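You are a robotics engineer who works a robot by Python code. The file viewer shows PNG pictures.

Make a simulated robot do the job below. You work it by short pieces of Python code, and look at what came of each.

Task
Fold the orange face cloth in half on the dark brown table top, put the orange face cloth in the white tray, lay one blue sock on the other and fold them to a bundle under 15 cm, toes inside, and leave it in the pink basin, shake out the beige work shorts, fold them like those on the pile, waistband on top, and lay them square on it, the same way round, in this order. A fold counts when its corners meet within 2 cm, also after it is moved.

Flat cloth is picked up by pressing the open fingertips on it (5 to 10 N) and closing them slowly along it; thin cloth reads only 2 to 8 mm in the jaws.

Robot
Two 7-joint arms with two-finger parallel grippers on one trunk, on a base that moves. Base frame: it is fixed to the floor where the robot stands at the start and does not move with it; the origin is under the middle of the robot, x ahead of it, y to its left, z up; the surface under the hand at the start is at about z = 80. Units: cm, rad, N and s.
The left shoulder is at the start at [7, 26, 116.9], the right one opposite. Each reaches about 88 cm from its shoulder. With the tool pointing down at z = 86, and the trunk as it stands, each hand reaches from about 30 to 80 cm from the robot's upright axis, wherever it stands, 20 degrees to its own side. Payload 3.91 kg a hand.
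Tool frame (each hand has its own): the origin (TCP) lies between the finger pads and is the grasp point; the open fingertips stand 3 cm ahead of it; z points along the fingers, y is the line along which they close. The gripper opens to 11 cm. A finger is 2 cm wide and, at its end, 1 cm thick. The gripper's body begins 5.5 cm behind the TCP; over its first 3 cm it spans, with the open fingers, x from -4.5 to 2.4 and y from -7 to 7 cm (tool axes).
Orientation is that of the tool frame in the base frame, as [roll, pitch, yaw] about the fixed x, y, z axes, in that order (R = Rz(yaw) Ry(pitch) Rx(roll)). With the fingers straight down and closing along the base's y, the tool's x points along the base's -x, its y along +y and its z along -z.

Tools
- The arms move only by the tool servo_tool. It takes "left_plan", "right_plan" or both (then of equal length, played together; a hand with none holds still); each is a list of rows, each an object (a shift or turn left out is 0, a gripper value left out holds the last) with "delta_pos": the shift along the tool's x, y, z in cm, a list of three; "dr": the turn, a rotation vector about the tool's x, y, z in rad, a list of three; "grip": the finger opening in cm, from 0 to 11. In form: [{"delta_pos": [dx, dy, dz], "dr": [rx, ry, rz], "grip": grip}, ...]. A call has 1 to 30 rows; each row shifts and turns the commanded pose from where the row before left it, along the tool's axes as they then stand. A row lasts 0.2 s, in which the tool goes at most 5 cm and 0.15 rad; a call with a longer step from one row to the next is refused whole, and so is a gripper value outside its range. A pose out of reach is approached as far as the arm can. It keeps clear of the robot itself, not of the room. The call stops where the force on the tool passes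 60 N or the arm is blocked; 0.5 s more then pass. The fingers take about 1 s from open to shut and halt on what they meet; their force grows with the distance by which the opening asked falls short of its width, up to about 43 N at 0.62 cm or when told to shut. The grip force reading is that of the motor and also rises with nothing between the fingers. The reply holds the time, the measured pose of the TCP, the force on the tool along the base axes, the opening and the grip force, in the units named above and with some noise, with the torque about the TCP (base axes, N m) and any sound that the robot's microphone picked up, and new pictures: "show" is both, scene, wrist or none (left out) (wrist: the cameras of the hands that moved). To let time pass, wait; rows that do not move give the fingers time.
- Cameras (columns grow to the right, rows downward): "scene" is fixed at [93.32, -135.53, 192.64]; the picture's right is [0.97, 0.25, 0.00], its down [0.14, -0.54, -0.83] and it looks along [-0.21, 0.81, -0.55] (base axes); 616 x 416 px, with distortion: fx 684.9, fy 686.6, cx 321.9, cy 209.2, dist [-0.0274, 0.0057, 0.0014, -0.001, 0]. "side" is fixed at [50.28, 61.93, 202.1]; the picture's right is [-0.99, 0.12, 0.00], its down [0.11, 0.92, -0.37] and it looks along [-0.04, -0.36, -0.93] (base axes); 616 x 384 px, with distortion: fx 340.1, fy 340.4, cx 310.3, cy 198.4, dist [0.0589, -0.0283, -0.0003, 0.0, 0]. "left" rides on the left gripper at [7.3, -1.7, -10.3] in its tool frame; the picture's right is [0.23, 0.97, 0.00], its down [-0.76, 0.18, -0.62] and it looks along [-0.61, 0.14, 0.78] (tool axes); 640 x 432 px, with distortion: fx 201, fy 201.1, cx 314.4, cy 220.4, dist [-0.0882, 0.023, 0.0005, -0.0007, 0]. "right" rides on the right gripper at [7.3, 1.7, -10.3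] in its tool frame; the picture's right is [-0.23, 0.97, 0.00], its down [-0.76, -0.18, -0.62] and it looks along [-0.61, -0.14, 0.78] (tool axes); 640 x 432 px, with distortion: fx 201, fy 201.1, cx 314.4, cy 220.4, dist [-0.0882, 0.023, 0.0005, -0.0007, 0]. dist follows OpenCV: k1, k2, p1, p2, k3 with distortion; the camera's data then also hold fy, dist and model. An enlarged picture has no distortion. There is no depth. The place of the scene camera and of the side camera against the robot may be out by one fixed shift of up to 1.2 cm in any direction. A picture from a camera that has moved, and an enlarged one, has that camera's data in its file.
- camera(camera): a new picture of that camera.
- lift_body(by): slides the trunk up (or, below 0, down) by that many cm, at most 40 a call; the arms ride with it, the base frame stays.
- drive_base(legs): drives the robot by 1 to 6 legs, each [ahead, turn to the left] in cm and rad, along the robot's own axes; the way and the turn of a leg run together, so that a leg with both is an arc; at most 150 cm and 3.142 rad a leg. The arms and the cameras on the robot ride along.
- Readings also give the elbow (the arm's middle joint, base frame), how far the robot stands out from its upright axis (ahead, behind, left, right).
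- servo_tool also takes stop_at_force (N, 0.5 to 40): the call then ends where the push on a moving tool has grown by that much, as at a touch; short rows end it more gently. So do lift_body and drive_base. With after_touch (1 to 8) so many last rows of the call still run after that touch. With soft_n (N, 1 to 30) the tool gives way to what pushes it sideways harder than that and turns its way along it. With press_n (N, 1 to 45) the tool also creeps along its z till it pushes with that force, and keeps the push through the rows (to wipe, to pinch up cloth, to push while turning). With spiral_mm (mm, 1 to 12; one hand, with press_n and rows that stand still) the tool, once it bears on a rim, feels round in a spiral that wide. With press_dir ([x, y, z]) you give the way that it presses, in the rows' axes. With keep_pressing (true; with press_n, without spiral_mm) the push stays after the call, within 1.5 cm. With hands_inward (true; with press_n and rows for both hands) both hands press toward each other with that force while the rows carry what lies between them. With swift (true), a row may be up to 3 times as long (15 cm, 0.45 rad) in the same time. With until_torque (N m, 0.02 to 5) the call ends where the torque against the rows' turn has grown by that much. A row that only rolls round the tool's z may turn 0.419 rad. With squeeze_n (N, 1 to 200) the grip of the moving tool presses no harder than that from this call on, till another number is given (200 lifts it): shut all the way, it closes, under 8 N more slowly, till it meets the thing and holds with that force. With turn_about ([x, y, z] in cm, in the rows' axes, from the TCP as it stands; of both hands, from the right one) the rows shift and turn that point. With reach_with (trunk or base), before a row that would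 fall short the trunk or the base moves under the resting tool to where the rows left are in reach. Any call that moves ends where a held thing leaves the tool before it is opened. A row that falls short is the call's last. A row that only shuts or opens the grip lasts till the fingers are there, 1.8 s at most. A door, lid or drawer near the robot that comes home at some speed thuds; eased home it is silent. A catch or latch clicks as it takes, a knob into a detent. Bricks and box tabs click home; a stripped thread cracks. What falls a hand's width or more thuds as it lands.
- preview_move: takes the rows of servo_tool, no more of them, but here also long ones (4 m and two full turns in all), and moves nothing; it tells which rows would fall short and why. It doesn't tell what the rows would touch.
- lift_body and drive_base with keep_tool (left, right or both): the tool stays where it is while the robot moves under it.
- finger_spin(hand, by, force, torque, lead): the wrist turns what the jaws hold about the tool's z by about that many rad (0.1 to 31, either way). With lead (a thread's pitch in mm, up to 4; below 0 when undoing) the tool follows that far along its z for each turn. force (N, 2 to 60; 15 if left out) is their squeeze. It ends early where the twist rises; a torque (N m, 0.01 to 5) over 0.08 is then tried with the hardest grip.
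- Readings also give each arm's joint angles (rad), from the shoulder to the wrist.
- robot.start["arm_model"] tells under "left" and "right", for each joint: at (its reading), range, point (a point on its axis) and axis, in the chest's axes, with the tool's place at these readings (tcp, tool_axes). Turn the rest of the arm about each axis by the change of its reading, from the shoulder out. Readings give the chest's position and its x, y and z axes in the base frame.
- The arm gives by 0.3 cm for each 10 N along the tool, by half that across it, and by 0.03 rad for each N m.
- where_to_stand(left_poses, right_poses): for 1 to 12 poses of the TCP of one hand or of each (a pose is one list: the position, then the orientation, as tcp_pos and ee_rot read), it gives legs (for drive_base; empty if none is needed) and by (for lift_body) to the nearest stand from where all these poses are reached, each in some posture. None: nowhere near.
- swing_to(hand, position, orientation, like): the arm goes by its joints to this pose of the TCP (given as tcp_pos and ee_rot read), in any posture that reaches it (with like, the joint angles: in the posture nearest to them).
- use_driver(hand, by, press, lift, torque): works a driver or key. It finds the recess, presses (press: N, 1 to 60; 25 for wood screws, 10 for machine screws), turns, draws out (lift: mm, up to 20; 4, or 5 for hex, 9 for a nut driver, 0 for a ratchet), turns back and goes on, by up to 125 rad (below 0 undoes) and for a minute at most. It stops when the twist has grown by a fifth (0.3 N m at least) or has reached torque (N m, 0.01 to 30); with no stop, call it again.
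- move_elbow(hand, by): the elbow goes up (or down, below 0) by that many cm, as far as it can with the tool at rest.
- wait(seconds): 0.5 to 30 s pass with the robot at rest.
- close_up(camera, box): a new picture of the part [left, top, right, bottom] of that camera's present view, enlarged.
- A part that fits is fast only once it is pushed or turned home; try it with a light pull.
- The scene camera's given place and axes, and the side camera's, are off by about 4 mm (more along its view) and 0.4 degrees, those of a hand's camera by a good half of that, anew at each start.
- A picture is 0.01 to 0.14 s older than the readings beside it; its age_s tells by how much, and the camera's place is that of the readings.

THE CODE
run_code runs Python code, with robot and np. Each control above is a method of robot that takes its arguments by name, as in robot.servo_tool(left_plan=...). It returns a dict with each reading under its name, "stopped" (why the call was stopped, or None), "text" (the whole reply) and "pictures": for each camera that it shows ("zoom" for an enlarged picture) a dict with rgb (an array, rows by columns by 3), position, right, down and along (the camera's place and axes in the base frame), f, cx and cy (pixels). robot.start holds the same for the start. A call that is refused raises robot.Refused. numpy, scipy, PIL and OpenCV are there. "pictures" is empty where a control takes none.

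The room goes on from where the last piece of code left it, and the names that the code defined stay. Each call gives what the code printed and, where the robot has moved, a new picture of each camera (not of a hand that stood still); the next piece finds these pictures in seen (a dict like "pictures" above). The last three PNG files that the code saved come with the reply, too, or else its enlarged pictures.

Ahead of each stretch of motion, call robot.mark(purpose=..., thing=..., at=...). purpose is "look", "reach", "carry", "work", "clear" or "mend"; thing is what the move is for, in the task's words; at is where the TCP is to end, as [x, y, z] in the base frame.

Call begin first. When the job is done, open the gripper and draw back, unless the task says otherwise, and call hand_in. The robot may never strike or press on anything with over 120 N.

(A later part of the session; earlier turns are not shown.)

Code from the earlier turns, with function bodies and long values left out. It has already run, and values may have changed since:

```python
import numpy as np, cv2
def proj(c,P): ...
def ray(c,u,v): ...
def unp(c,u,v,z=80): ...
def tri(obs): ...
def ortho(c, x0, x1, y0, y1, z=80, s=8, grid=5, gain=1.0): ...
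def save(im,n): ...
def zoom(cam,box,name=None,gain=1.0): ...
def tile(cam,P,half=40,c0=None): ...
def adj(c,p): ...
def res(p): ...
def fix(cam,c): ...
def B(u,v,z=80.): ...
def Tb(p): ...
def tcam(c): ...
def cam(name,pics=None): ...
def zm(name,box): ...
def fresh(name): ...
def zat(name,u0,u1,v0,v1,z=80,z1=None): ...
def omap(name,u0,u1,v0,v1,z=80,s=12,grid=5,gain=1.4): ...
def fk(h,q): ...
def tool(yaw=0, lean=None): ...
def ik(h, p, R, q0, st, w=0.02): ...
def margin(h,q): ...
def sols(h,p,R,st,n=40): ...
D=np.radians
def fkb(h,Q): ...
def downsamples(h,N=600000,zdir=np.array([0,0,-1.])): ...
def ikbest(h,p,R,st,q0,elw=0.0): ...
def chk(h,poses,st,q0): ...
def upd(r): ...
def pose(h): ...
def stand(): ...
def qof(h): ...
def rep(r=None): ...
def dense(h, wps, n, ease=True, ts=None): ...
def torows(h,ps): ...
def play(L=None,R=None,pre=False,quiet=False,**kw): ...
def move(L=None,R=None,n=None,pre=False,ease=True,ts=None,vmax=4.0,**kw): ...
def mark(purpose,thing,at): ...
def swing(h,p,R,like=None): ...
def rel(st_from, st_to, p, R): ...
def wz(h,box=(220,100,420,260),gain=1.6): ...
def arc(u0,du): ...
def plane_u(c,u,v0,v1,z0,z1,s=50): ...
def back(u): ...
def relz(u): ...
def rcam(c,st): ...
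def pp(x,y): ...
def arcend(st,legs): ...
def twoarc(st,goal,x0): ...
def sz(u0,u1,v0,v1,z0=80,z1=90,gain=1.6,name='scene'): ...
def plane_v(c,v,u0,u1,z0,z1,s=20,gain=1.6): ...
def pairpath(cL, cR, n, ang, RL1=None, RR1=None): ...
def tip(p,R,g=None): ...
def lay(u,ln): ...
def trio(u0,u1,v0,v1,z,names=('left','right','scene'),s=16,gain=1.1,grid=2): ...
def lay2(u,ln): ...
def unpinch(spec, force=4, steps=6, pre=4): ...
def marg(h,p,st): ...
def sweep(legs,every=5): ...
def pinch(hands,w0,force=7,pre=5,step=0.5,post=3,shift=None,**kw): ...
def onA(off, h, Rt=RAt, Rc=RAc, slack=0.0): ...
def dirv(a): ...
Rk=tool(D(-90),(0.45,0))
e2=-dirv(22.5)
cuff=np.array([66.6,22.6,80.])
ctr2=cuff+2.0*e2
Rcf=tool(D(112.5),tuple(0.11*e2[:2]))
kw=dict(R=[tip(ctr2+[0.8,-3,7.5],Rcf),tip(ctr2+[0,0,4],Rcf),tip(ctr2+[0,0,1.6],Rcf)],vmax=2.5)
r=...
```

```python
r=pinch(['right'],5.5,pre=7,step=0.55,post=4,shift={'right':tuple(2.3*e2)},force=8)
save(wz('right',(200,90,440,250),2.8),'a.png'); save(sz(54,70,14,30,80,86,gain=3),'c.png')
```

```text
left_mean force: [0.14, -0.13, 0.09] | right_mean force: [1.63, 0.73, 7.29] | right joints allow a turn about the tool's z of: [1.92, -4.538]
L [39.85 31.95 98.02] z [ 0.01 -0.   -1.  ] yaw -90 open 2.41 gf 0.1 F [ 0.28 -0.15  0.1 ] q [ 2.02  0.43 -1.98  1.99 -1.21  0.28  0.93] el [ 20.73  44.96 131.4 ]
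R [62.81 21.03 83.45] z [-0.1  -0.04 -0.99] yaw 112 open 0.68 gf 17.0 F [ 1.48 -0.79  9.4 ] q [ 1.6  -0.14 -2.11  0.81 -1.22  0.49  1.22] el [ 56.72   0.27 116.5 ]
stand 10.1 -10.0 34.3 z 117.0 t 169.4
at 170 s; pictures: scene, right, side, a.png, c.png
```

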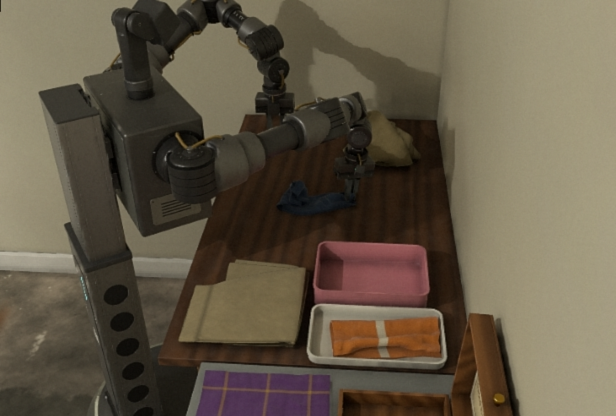

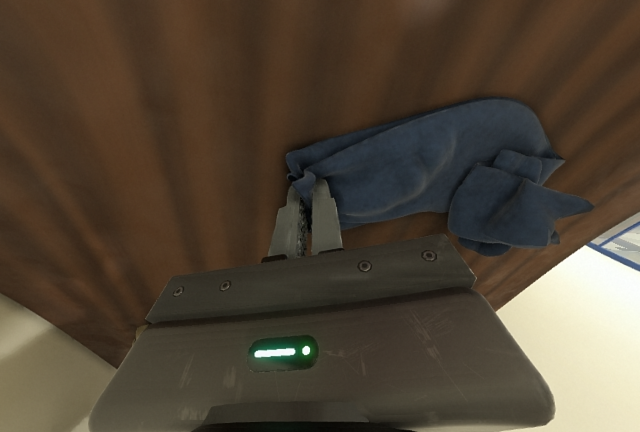

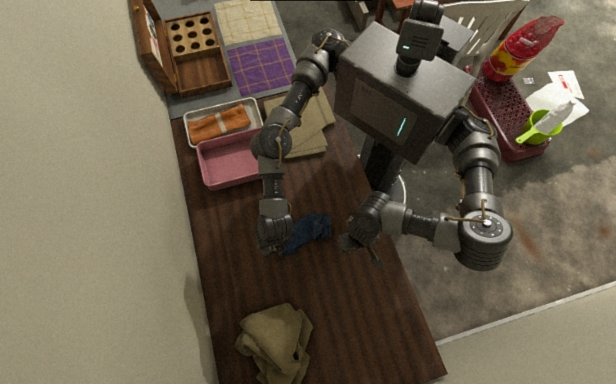

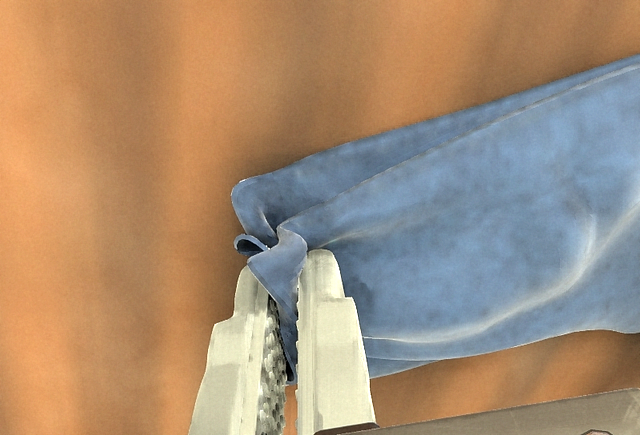

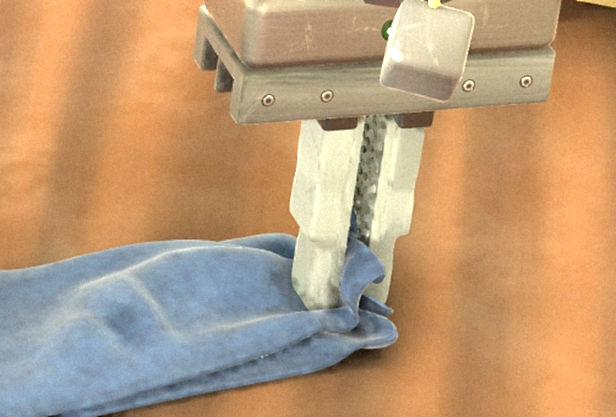

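```python
mark('work','blue socks',(44.5,17.9,88))
kw=dict(R=[tip((62.3,20.9,81.3),Rcf),tip((60,20.2,85.5),tool(D(108))),tip((56,18.8,89.3),tool(D(102))),tip((52,17.9,90.2),tool(D(96)))],
        L=[((39.5,33,98.5),None,None),((38.5,36,100),None,None),((37.5,39,101.5),None,None),((37,41,102),None,None)],n=13,ts=[2,6,10,13],ease=False)
r=move(**kw)
save(wz('right',(150,70,490,290),2.8),'a.png'); save(sz(38,62,10,26,80,92,gain=3),'c.png')
```

```text
left joints allow a turn about the tool's z of: [3.665, -2.269] | right joints allow a turn about the tool's z of: [0.873, -5.411]
L [ 37.03  40.98 102.04] z [ 0.01 -0.   -1.  ] yaw -90 open 2.41 gf 0.1 F [ 0.02 -0.41 -0.1 ] q [ 2.17  0.58 -2.13  1.9  -1.22  0.4   0.65] el [ 13.99  47.03 134.3 ]
R [51.97 17.78 92.81] z [ 0.  0. -1.] yaw 96 open 0.61 gf 14.8 F [-0.04 -0.2  -0.5 ] q [ 1.84 -0.01 -1.92  1.6  -1.22  0.26  2.1 ] el [ 59.18  -3.95 126.2 ]
stand 10.1 -10.0 34.3 z 117.0 t 172.8
at 173 s; pictures: scene, right, left, side, a.png, c.png
```

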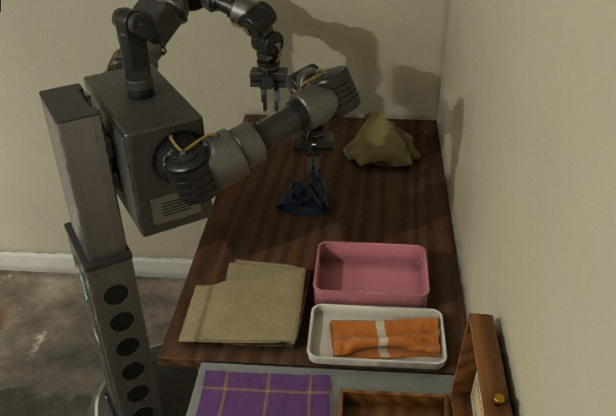

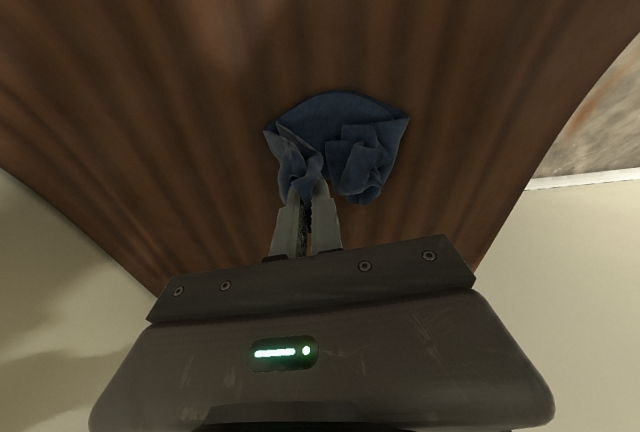

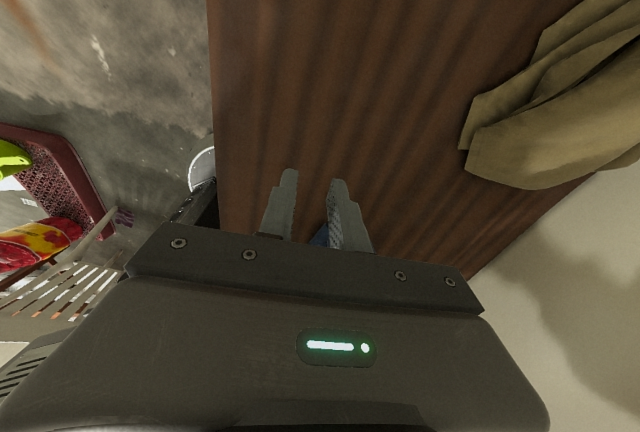

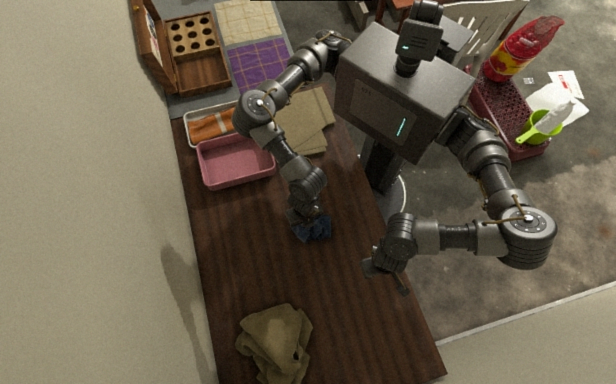

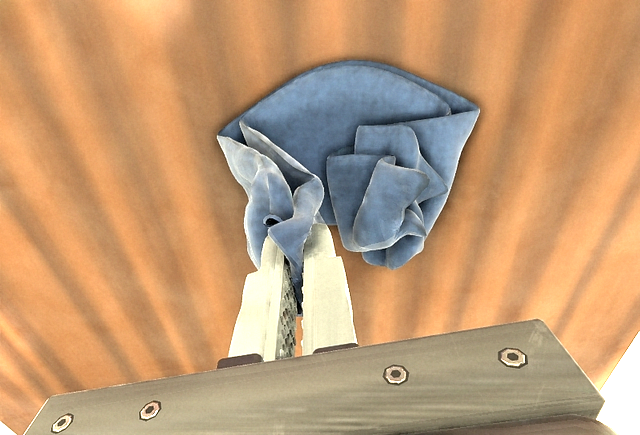

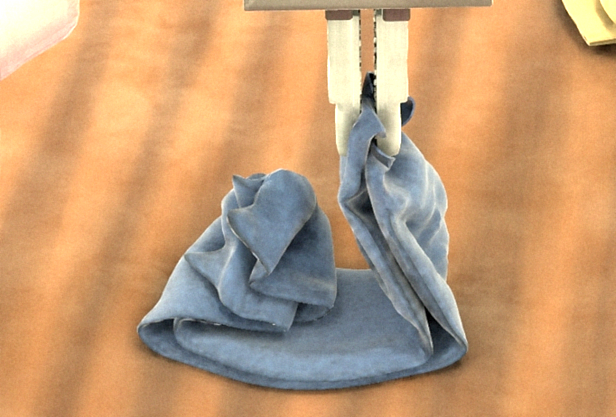

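```python
r=move(R=[tip((48,17.8,90),tool(D(93))),tip((44.3,17.8,88),tool(D(90))),tip((43,17.8,85),tool(D(90)))],vmax=1.5)
save(wz('right',(170,70,470,270),2.8),'a.png'); save(sz(36,58,10,26,80,90,gain=3),'c.png')
save(np.hstack([omap(n,34,60,6,30,z=81,s=18,grid=2,gain=2.4) for n in ('side','right')]),'b.png')
```

```text
right joints allow a turn about the tool's z of: [0.524, -4.014]
L [ 37.03  41.02 102.02] z [ 0.01 -0.   -1.  ] yaw -90 open 2.41 gf 0.1 F [ 0.16 -0.23 -0.1 ] q [ 2.17  0.58 -2.13  1.9  -1.22  0.4   0.65] el [ 13.99  47.03 134.2 ]
R [43.   17.86 87.97] z [ 0. -0. -1.] yaw 90 open 0.61 gf 14.0 F [-0.57  0.21  0.2 ] q [ 1.78 -0.15 -1.93  1.72 -1.16  0.14  2.46] el [ 55.89   0.22 123.5 ]
stand 10.1 -10.0 34.3 z 116.9 t 175.5
at 176 s; pictures: scene, right, side, a.png, c.png, b.png
```

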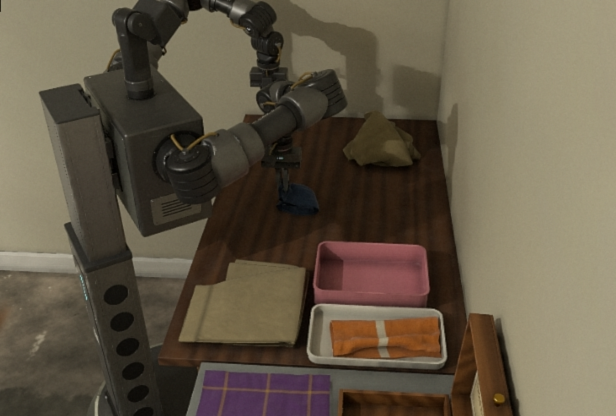

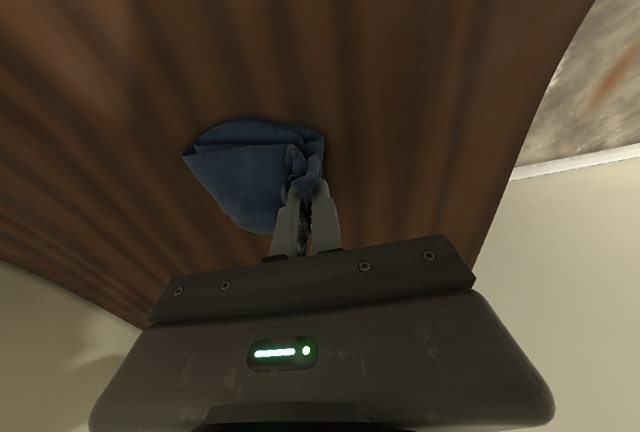

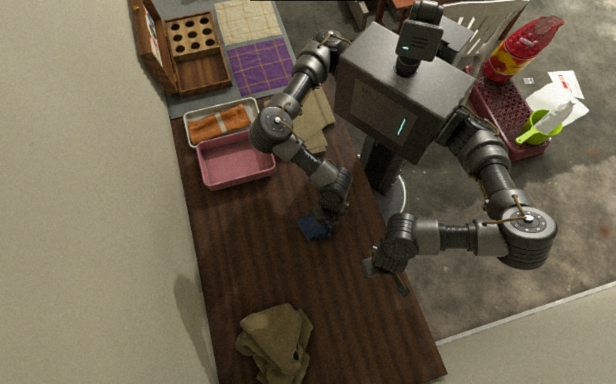

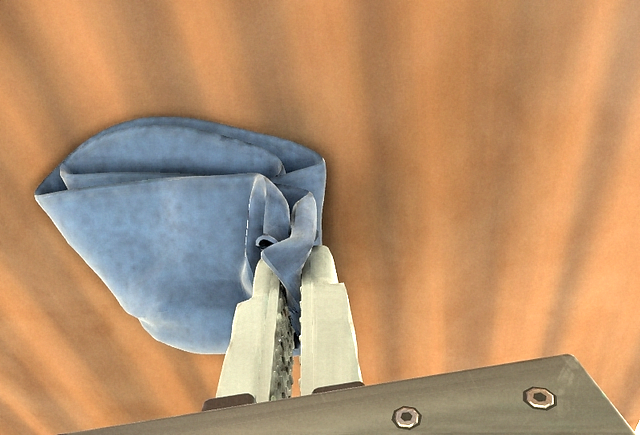

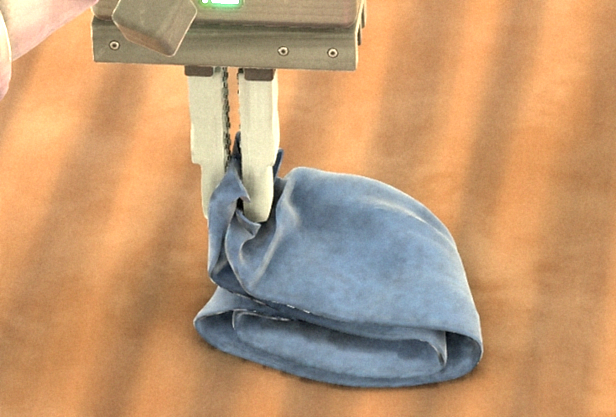

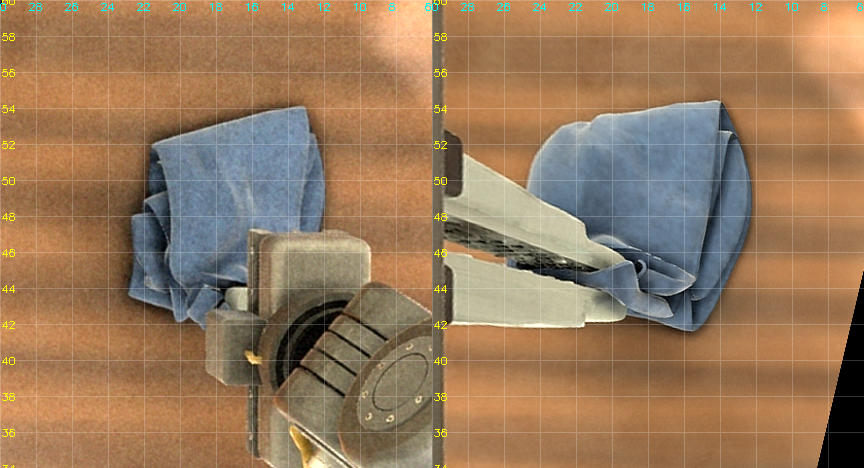

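```python
mark('clear','blue socks',(47.6,18.6,94))
R9=tool(D(90))
r=move(R=[tip((43.2,18.6,84.2),R9),tip((43.2,18.6,84.2),R9,2.6),tip((43.4,18.6,89.5),R9,2.6),tip((47.6,18.6,91),R9,11)],n=17,ts=[3,7,11.5,17],ease=False)
save(wz('right',(170,70,470,270),2.8),'a.png'); save(sz(36,58,10,26,80,90,gain=3),'c.png')
save(np.hstack([omap(n,34,60,6,30,z=81,s=18,grid=2,gain=2.4) for n in ('side','right')]),'b.png')
```

```text
right joints allow a turn about the tool's z of: [0.698, -4.538]
L [ 37.03  41.02 102.02] z [ 0.01 -0.   -1.  ] yaw -90 open 2.41 gf 0.0 F [ 0.16 -0.23 -0.1 ] q [ 2.17  0.58 -2.13  1.9  -1.22  0.4   0.65] el [ 13.99  47.03 134.3 ]
R [47.59 18.6  93.98] z [-0.01 -0.   -1.  ] yaw 90 open 11.0 gf 0.2 F [-0.47  0.19 -0.1 ] q [ 1.89 -0.07 -1.89  1.65 -1.2   0.29  2.33] el [ 57.16  -2.25 127.7 ]
stand 10.1 -10.0 34.3 z 117.0 t 179.6
at 180 s; pictures: scene, right, side, a.png, c.png, b.png
```

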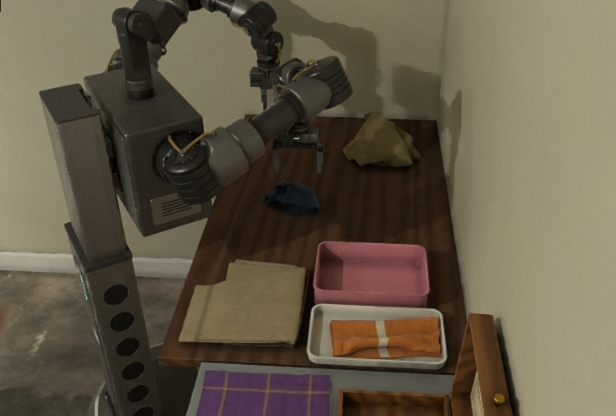

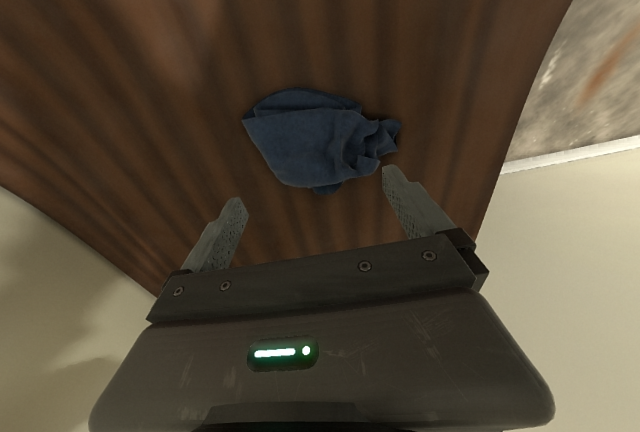

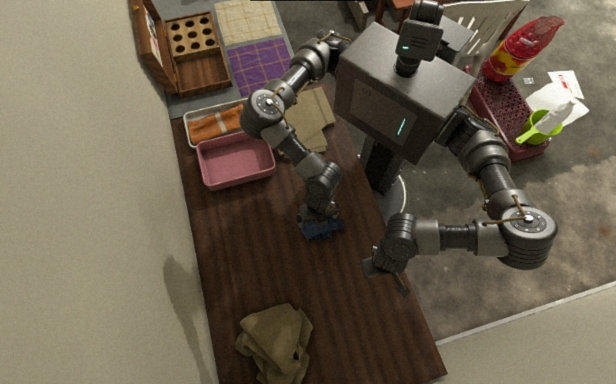

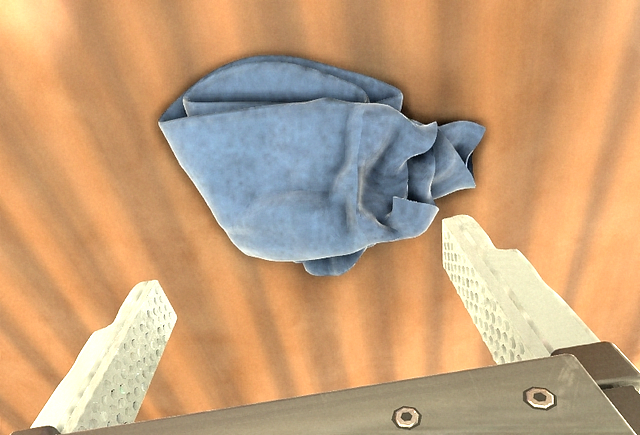

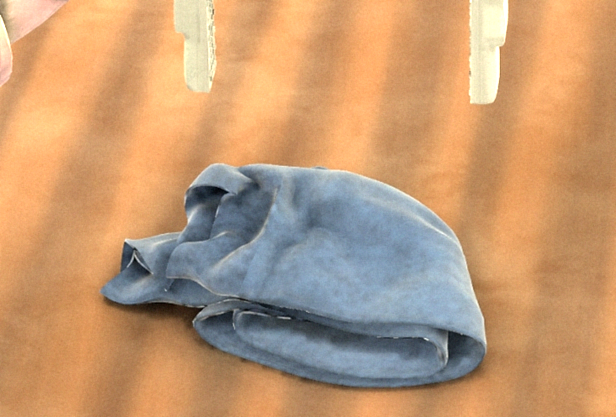

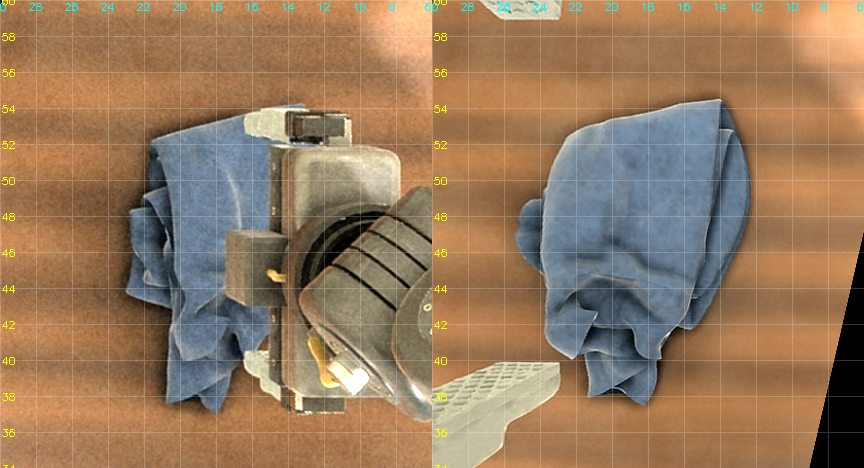

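```python
mark('reach','blue socks',(48.5,19,83.2))
r=upd(robot.drive_base(legs=[[0,float(D(17))]])); rep(r)
def scoop(Nu,phi,dz=0.15,v=19.0,w=11):
    R=tool(D(90),(phi,0)); c=np.array([Nu,v,80+dz+np.sin(phi)])+w/2*np.array([np.cos(phi),0,np.sin(phi)])
    return tip(c,R)
wps=[scoop(36.0,0.6,5),scoop(36.3,0.6),scoop(41.3,0.58)]
chk('right',[w[:2] for w in wps+[scoop(43,0)]],stand(),qof('right'))
r=move(R=wps,pre=True,vmax=2)
```

```text
L [ 21.09  46.67 101.98] z [ 0.01  0.   -1.  ] yaw -73 open 2.41 gf 0.1 F [ 0.16 -0.23  0.  ] q [ 2.17  0.58 -2.13  1.9  -1.22  0.4   0.66] el [ -2.53  45.75 134.2 ]
R [37.76 28.3  94.05] z [-0.   -0.01 -1.  ] yaw 107 open 11.0 gf 0.1 F [-0.29  0.06  0.1 ] q [ 1.89 -0.07 -1.89  1.66 -1.2   0.29  2.33] el [ 52.94  11.05 127.7 ]
stand 10.2 -9.8 51.1 z 117.0 t 181.4
right [38.8 19.  91.1] err 2.21 m 0.02 [ 1.94 -0.38 -2.07  1.9  -1.45  0.16  2.98] [ 42.31  14.83 128.1 ]
right [39.1 19.  86.3] err 2.24 m 0.02 [ 1.81 -0.38 -2.14  1.84 -1.45  0.05  2.98] [ 43.07  15.79 123.46]
right [44.3 19.  86.2] err 0.92 m 0.02 [ 1.8  -0.26 -2.16  1.91 -1.45 -0.05  2.98] [ 47.61  14.46 123.49]
right [48.5 19.  83.2] err 0.00 m 0.43 [ 1.74  0.22 -2.12  1.89 -1.04  0.01  2.51] [ 62.74   4.61 121.69]
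right hand would fall short: row 12, 13, 14, 16 (row 12: joint 5, 7 at its end (1 is at the shoulder); short by 0.4 cm and 0.035 rad; the last pose is in reach with the trunk moved by -10.0 cm; with reach_with the robot looks for a place from which the rows are in reach)
{'right_plan': (np.float64(1.96), np.float64(0.05), 22)}
at 181 s; pictures: scene, right, left, side
```

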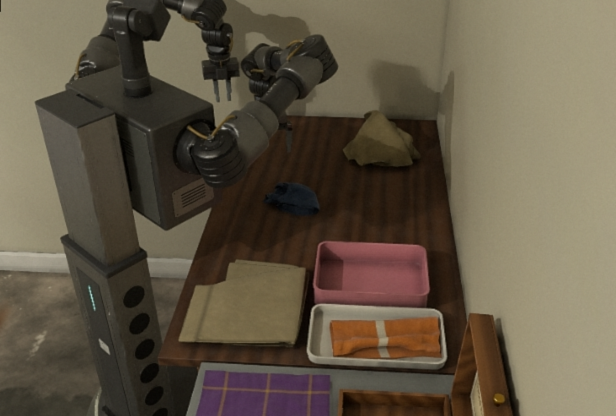

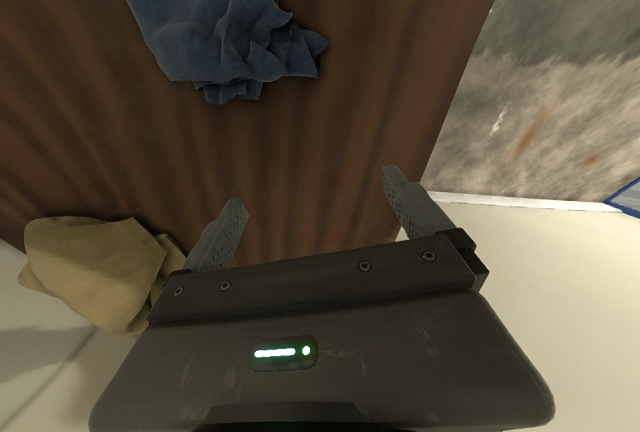

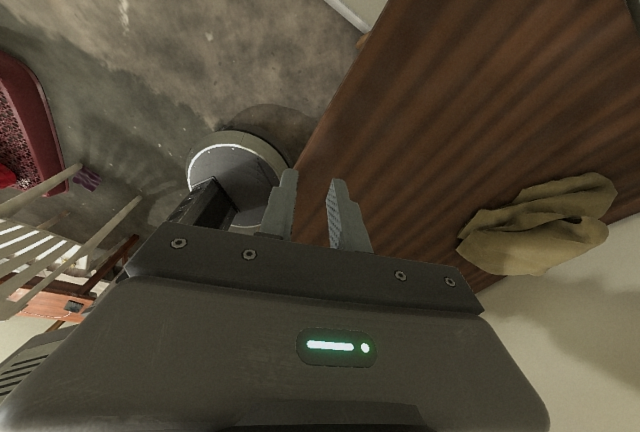

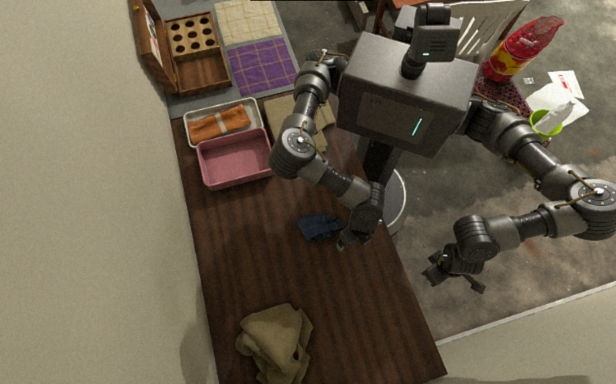

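```python
save(np.hstack([np.vstack([omap(n,34,58,8,28,z=z,s=14,grid=2,gain=2.4) for n in ('side','right','scene')]) for z in (81,83,85)]),'a.png')
def scoop(Nu,phi,dz=0.15,v=19.0,w=11,az=0):
    d=dirv(az); R=tool(D(90+az),tuple(phi*d[:2])); c=np.array([Nu,v,80+dz+np.sin(phi)])+w/2*(d*np.cos(phi)+[0,0,np.sin(phi)])
    return tip(c,R)
for phi,az in ((0.5,0),(0.45,0),(0.5,-8)):
    wps=[scoop(36.0,phi-0.1,6,az=az),scoop(36.3,phi,az=az),scoop(41.3,phi,az=az)]
    r=move(R=wps,pre=True,vmax=2)
```

```text
right hand would fall short: row 12, 14 (row 12: joint 5, 7 at its end (1 is at the shoulder); short by 0.5 cm and 0.035 rad; another posture of the arm reaches the last pose; with reach_with the robot looks for a place from which the rows are in reach)
{'right_plan': (np.float64(1.96), np.float64(0.047), 20)}
right hand would fall short: row 12, 14 (row 12: joint 5, 7 at its end (1 is at the shoulder); short by 0.8 cm and 0.017 rad; another posture of the arm reaches the last pose; with reach_with the robot looks for a place from which the rows are in reach)
{'right_plan': (np.float64(1.96), np.float64(0.047), 19)}
right hand would fall short: row 12, 13, 14, 16 (row 12: joint 5, 7 at its end (1 is at the shoulder); short by 0.6 cm and 0.052 rad; the last pose is in reach with the trunk moved by 10.0 cm; with reach_with the robot looks for a place from which the rows are in reach)
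{'right_plan': (np.float64(1.96), np.float64(0.047), 22)}
at 181 s; pictures: scene, side, a.png
```

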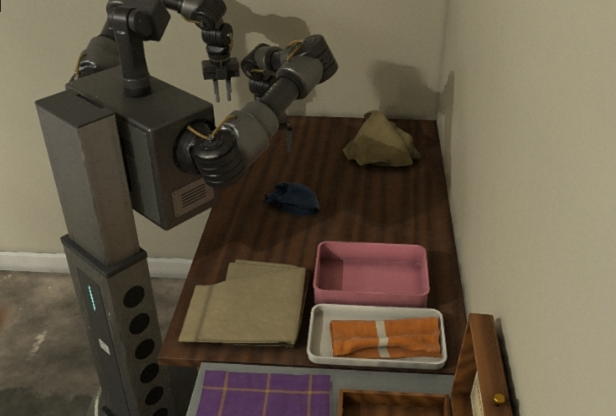

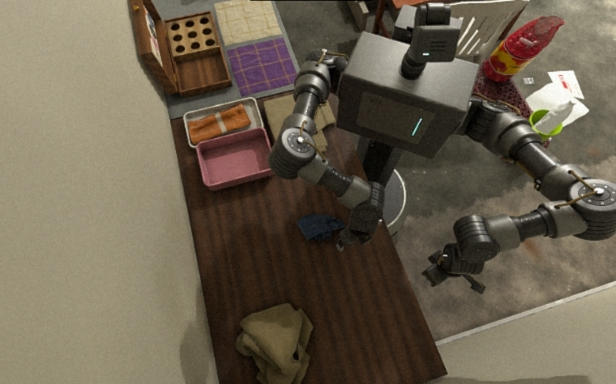

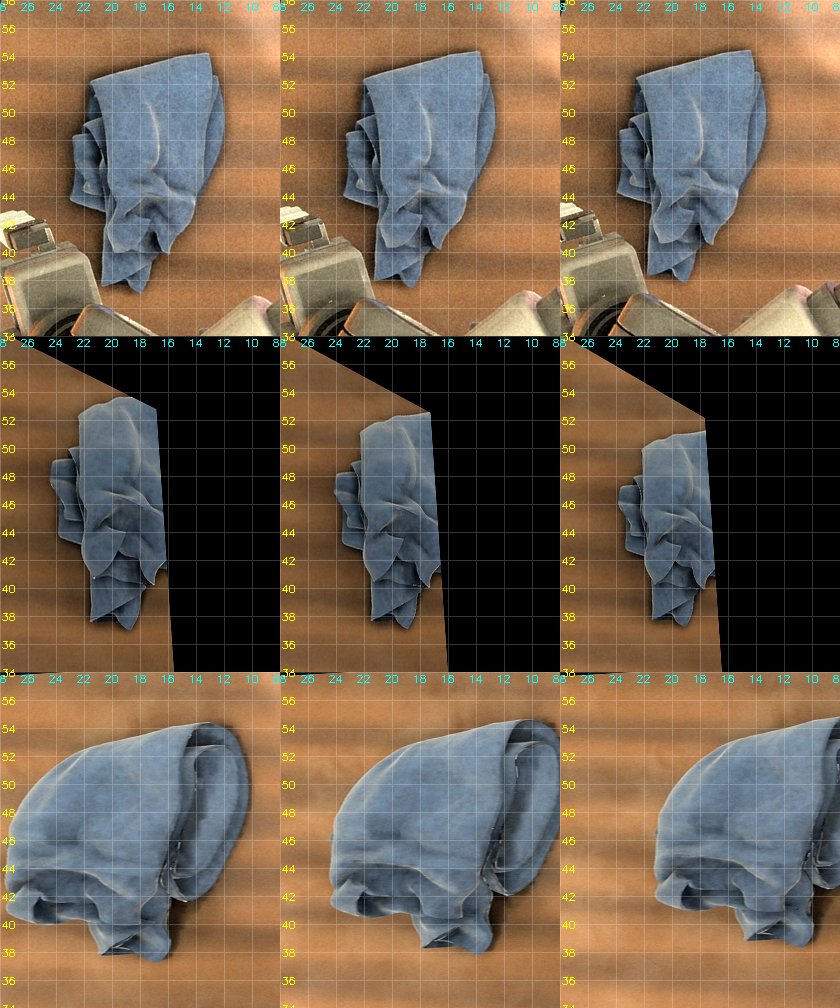

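```python
save(wz('right',(230,0,360,110),3.2),'a.png'); save(sz(36,46,15,24,80,85,gain=3.2),'b.png')
def scoop(t,phi,dz=0.15,w=11,az=9):
    d=dirv(az); R=tool(D(90+az),tuple(phi*d[:2])); c=np.array([36.5,18.7,80+dz+np.sin(phi)])+t*d+w/2*(d*np.cos(phi)+[0,0,np.sin(phi)])
    return tip(c,R)
wps=[scoop(-0.3,0.3,6),scoop(-0.2,0.42),scoop(5,0.42),scoop(6.3,0.22),scoop(6.6,0.0,0.5)]
r=move(R=wps,pre=True,n=28,ts=[8,14,20,24,28],ease=False)
```

```text
every row is in reach
{'right_plan': (np.float64(1.83), np.float64(0.055), 28)}
at 181 s; pictures: scene, side, a.png, b.png
```

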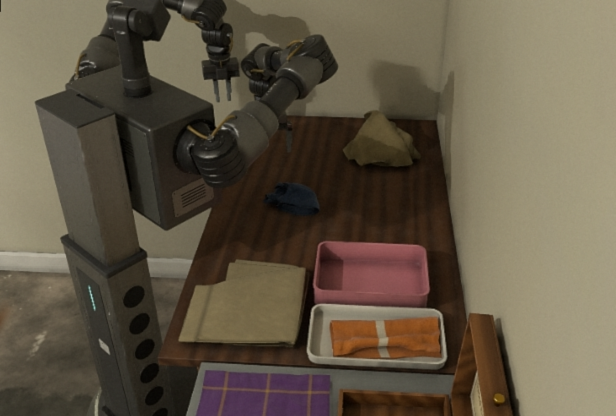

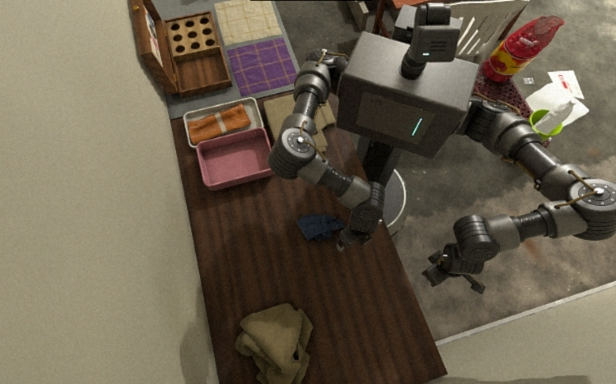

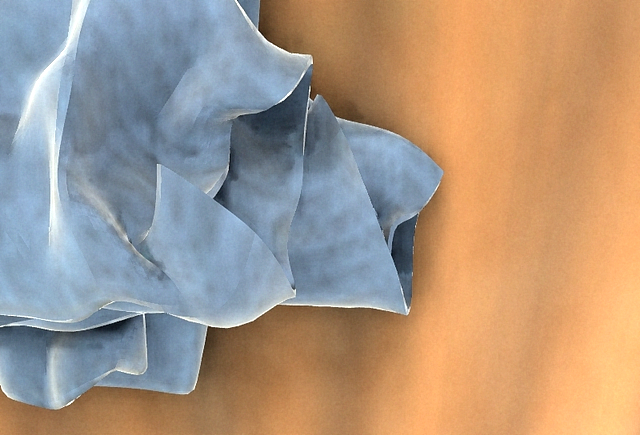

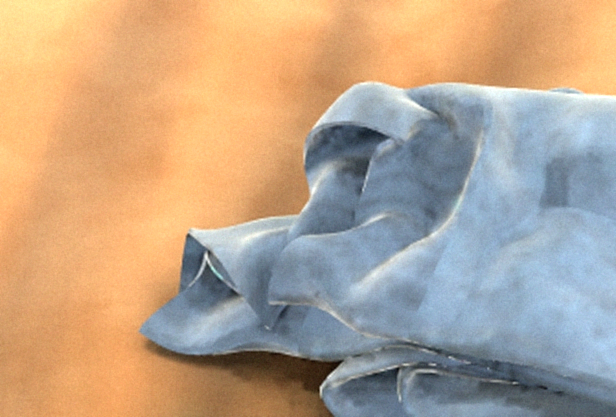

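```python
r=move(R=wps[:3],n=20,ts=[8,14,20],ease=False)
save(wz('right',(150,60,490,290),2.8),'a.png'); save(sz(36,60,10,26,80,90,gain=3),'c.png')
save(np.hstack([omap(n,34,60,6,30,z=81,s=18,grid=2,gain=2.4) for n in ('side','right')]),'b.png')
```

```text
right joints allow a turn about the tool's z of: [0.175, -4.712]
L [ 21.19  46.63 102.  ] z [ 0.01  0.   -1.  ] yaw -73 open 2.41 gf 0.1 F [ 0.08 -0.12  0.  ] q [ 2.17  0.58 -2.13  1.9  -1.22  0.4   0.66] el [ -2.53  45.75 134.2 ]
R [45.29 20.09 85.49] z [ 0.4   0.06 -0.91] yaw 99 open 11.0 gf 0.1 F [-0.78 -0.36  0.1 ] q [ 1.85 -0.15 -2.21  1.98 -1.24 -0.14  2.81] el [ 51.11  12.72 125.3 ]
stand 10.2 -9.8 51.1 z 117.0 t 185.8
at 186 s; pictures: scene, right, side, a.png, c.png, b.png
```

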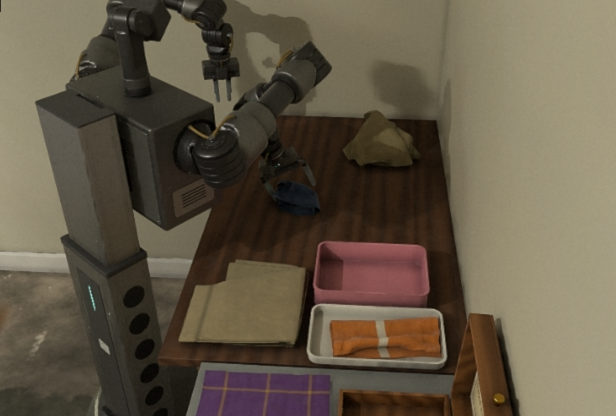

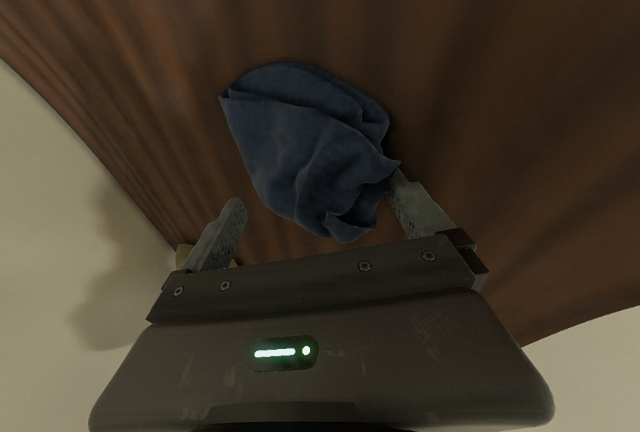

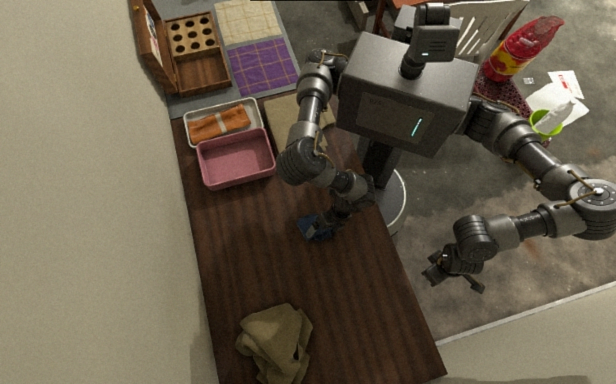

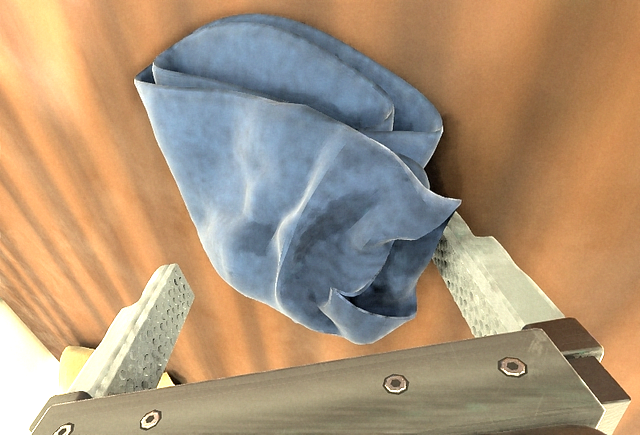

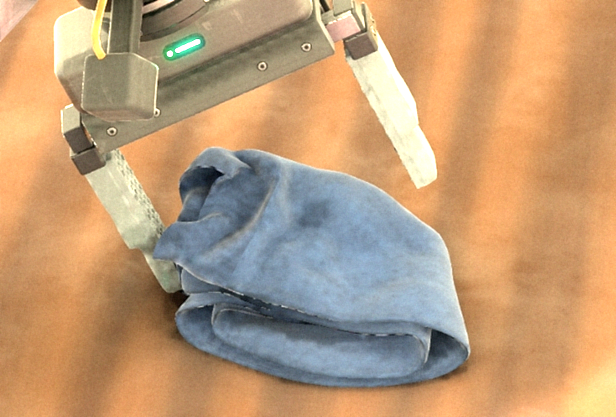

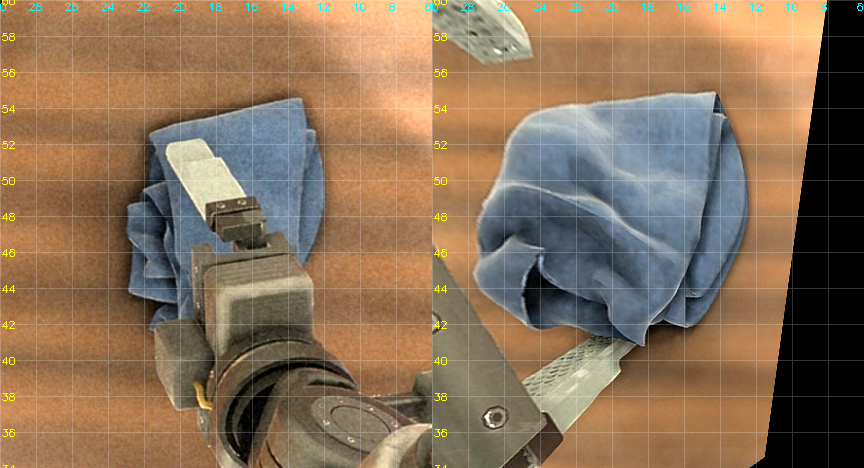

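```python
def sh(w,d): return (w[0]+np.array(d,float),w[1],w[2])
w4=sh(scoop(6.3,0.22),(0.1,-0.7,0)); w5=sh(scoop(6.7,0.0,0.25),(0.2,-1.3,0))
r=move(R=[w4,w5,(w5[0],None,3.5),(w5[0],None,3.5)],n=20,ts=[4,8,17,20],ease=False)
save(wz('right',(170,60,470,270),2.8),'a.png')
mark('carry','blue socks',(65,-16,84.5))
r=move(R=[(w5[0]+[0,0,4],None,None)],vmax=1.2)
save(wz('right',(170,60,470,270),2.8),'b.png'); save(sz(38,60,10,26,80,92,gain=3),'c.png')
```

```text
left_mean force: [0.12, -0.1, 0.05] | right_mean force: [-0.28, -0.14, 0.66] | right joints allow a turn about the tool's z of: [0.698, -5.411]
L [ 21.16  46.62 102.  ] z [ 0.01  0.   -1.  ] yaw -73 open 2.41 gf 0.2 F [ 0.1  -0.02  0.1 ] q [ 2.17  0.58 -2.13  1.9  -1.22  0.4   0.66] el [ -2.53  45.75 134.2 ]
R [48.71 19.35 83.37] z [-0. -0. -1.] yaw 99 open 3.41 gf 2.5 F [-0.25 -0.26  1.2 ] q [ 1.74  0.23 -2.11  1.88 -1.05  0.01  2.34] el [ 62.92   4.6  121.7 ]
stand 10.2 -9.8 51.1 z 117.0 t 193.8
right joints allow a turn about the tool's z of: [0.698, -5.411]
L [ 21.16  46.62 102.  ] z [ 0.01  0.   -1.  ] yaw -73 open 2.41 gf 0.1 F [ 0.18 -0.14  0.1 ] q [ 2.17  0.58 -2.13  1.9  -1.22  0.4   0.66] el [ -2.53  45.75 134.2 ]
R [48.76 19.24 87.15] z [-0.  0. -1.] yaw 99 open 3.38 gf 1.6 F [-0.43 -0.12  0.  ] q [ 1.81  0.25 -2.06  1.93 -1.09  0.07  2.37] el [ 63.07   3.76 124.4 ]
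stand 10.2 -9.8 51.1 z 117.0 t 195.3
at 195 s; pictures: scene, right, side, a.png, b.png, c.png
```

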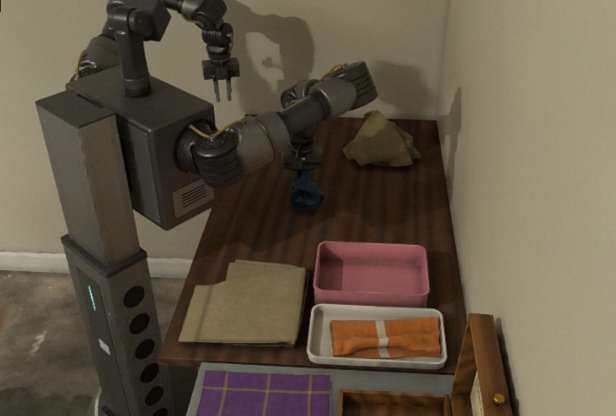

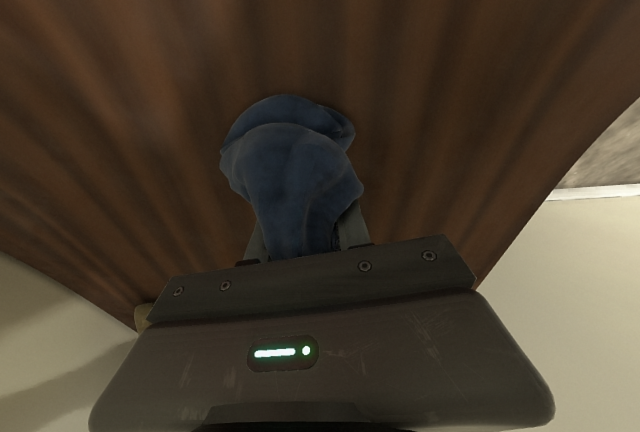

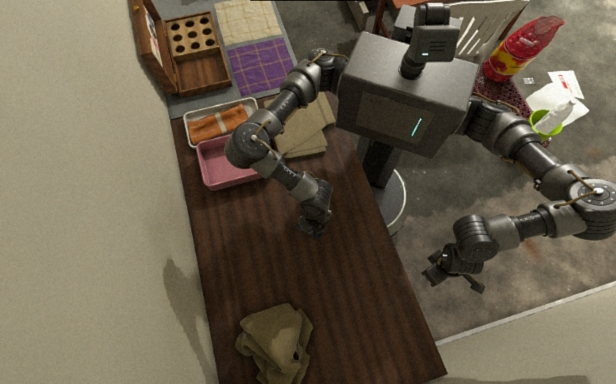

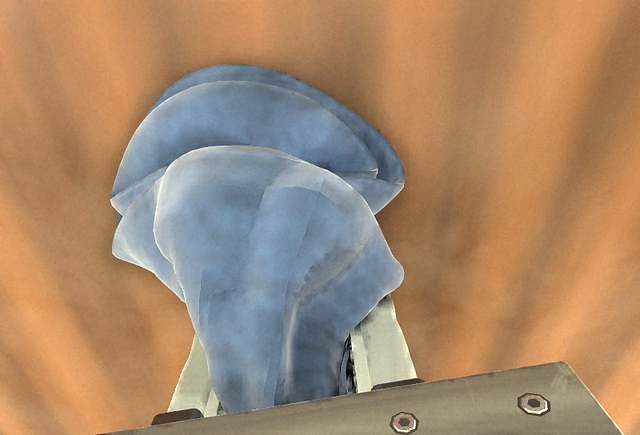

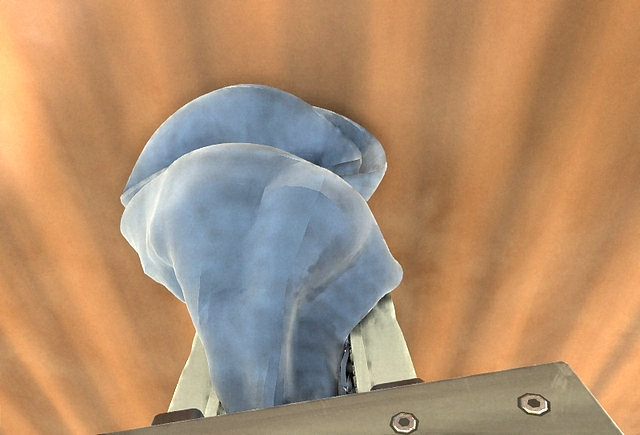

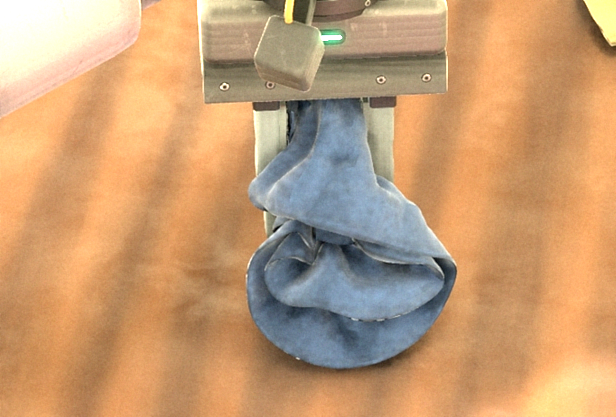

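```python
Rb=tool(D(90))
kw=dict(R=[((49.5,17,94),None,2.4),((57,2,98),tool(D(95)),None),((65.5,-15.5,96.5),Rb,None),((66.5,-17.3,90),None,None),((66.5,-17.3,84.4),None,None)],n=26,ts=[4,9,15,20,26],ease=False)
r=move(**kw,pre=True)
if 'every row' in r['text']:
    r=move(**kw)
    save(wz('right',(170,60,470,270),2.2),'b.png'); save(sz(56,80,-27,-8,80,92,gain=2),'c.png')
```

```text
right hand would fall short: row 16, 17 (row 16: joint 3, 5 at its end (1 is at the shoulder); short by 1.4 cm and 0.017 rad; another posture of the arm reaches the last pose; with reach_with the robot looks for a place from which the rows are in reach)
{'right_plan': (np.float64(3.88), np.float64(0.014), 28)}
at 195 s; pictures: scene, side
```

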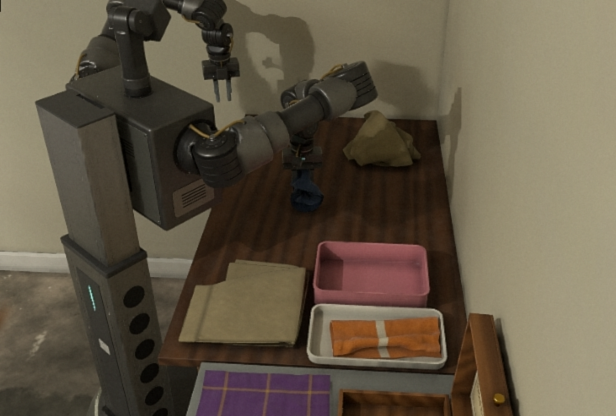

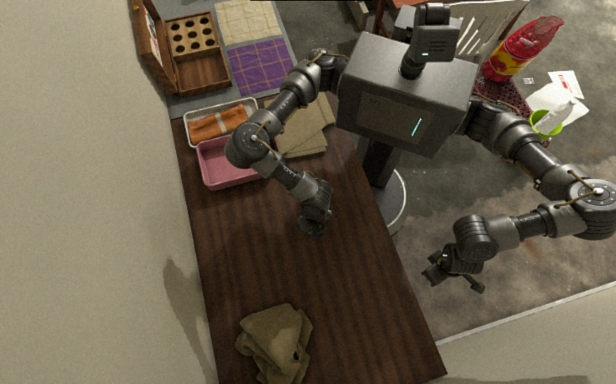

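```python
kw=dict(R=[((51,18,94),None,2.4),((63,5,97),tool(D(95)),None),((71,-14.5,96),Rb,None),((72,-17,90),None,None),((72,-17,84.4),None,None)],n=26,ts=[4,9,15,20,26],ease=False)
r=move(**kw,pre=True)
if 'every row' in r['text']:
    r=move(**kw)
    save(wz('right',(170,60,470,270),2.2),'b.png'); save(sz(58,84,-27,-8,80,92,gain=2),'c.png')
```

```text
right hand would fall short: row 17, 18 (row 17: joint 3, 5 at its end (1 is at the shoulder); short by 1.0 cm and 0.0 rad; another posture of the arm reaches the last pose; with reach_with the robot looks for a place from which the rows are in reach)
{'right_plan': (np.float64(3.92), np.float64(0.013), 29)}
at 195 s; pictures: scene, side
```

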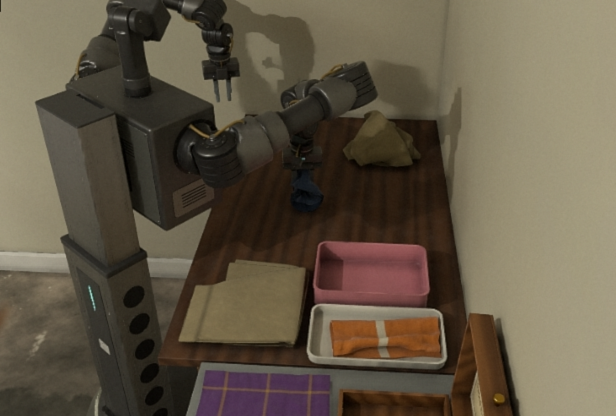

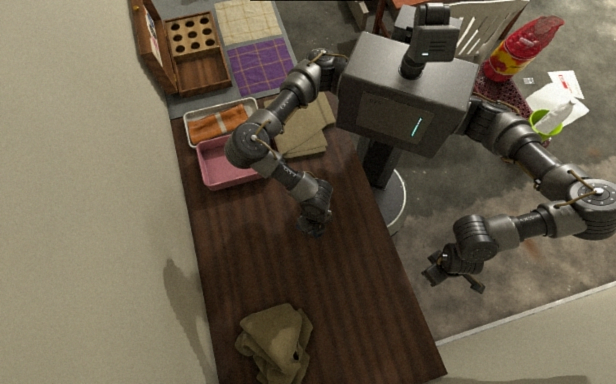

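```python
st=stand()
for zc in (117,125):
  for ln in ((0,0),(0.2,0),(-0.2,0),(0,0.2),(0,-0.2)):
    o=[]
    for p in ((63,5,97),(70,-13,95.5),(70,-16,84.4)):
        q,e_,el=ikbest('right',p,tool(D(92),ln),(*st[:3],zc),qof('right')); o.append((round(float(e_),2),round(float(margin('right',q).min()),2)))
    print(zc,ln,o)
```

```text
117 (0, 0) [(0.0, 0.31), (0.0, 0.02), (0.0, 0.17)]
117 (0.2, 0) [(0.0, 0.26), (0.01, 0.02), (0.0, 0.16)]
117 (-0.2, 0) [(0.0, 0.33), (0.0, 0.03), (0.0, 0.18)]
117 (0, 0.2) [(0.0, 0.27), (0.31, 0.02), (0.0, 0.35)]
117 (0, -0.2) [(0.0, 0.26), (0.0, 0.02), (0.0, 0.12)]
125 (0, 0) [(0.0, 0.34), (0.0, 0.15), (0.0, 0.4)]
125 (0.2, 0) [(0.0, 0.29), (0.0, 0.13), (0.0, 0.38)]
125 (-0.2, 0) [(0.0, 0.37), (0.0, 0.16), (0.0, 0.39)]
125 (0, 0.2) [(0.0, 0.31), (0.0, 0.22), (0.0, 0.49)]
125 (0, -0.2) [(0.0, 0.28), (0.0, 0.11), (0.0, 0.27)]
at 195 s; pictures: none, as the robot has not moved
```

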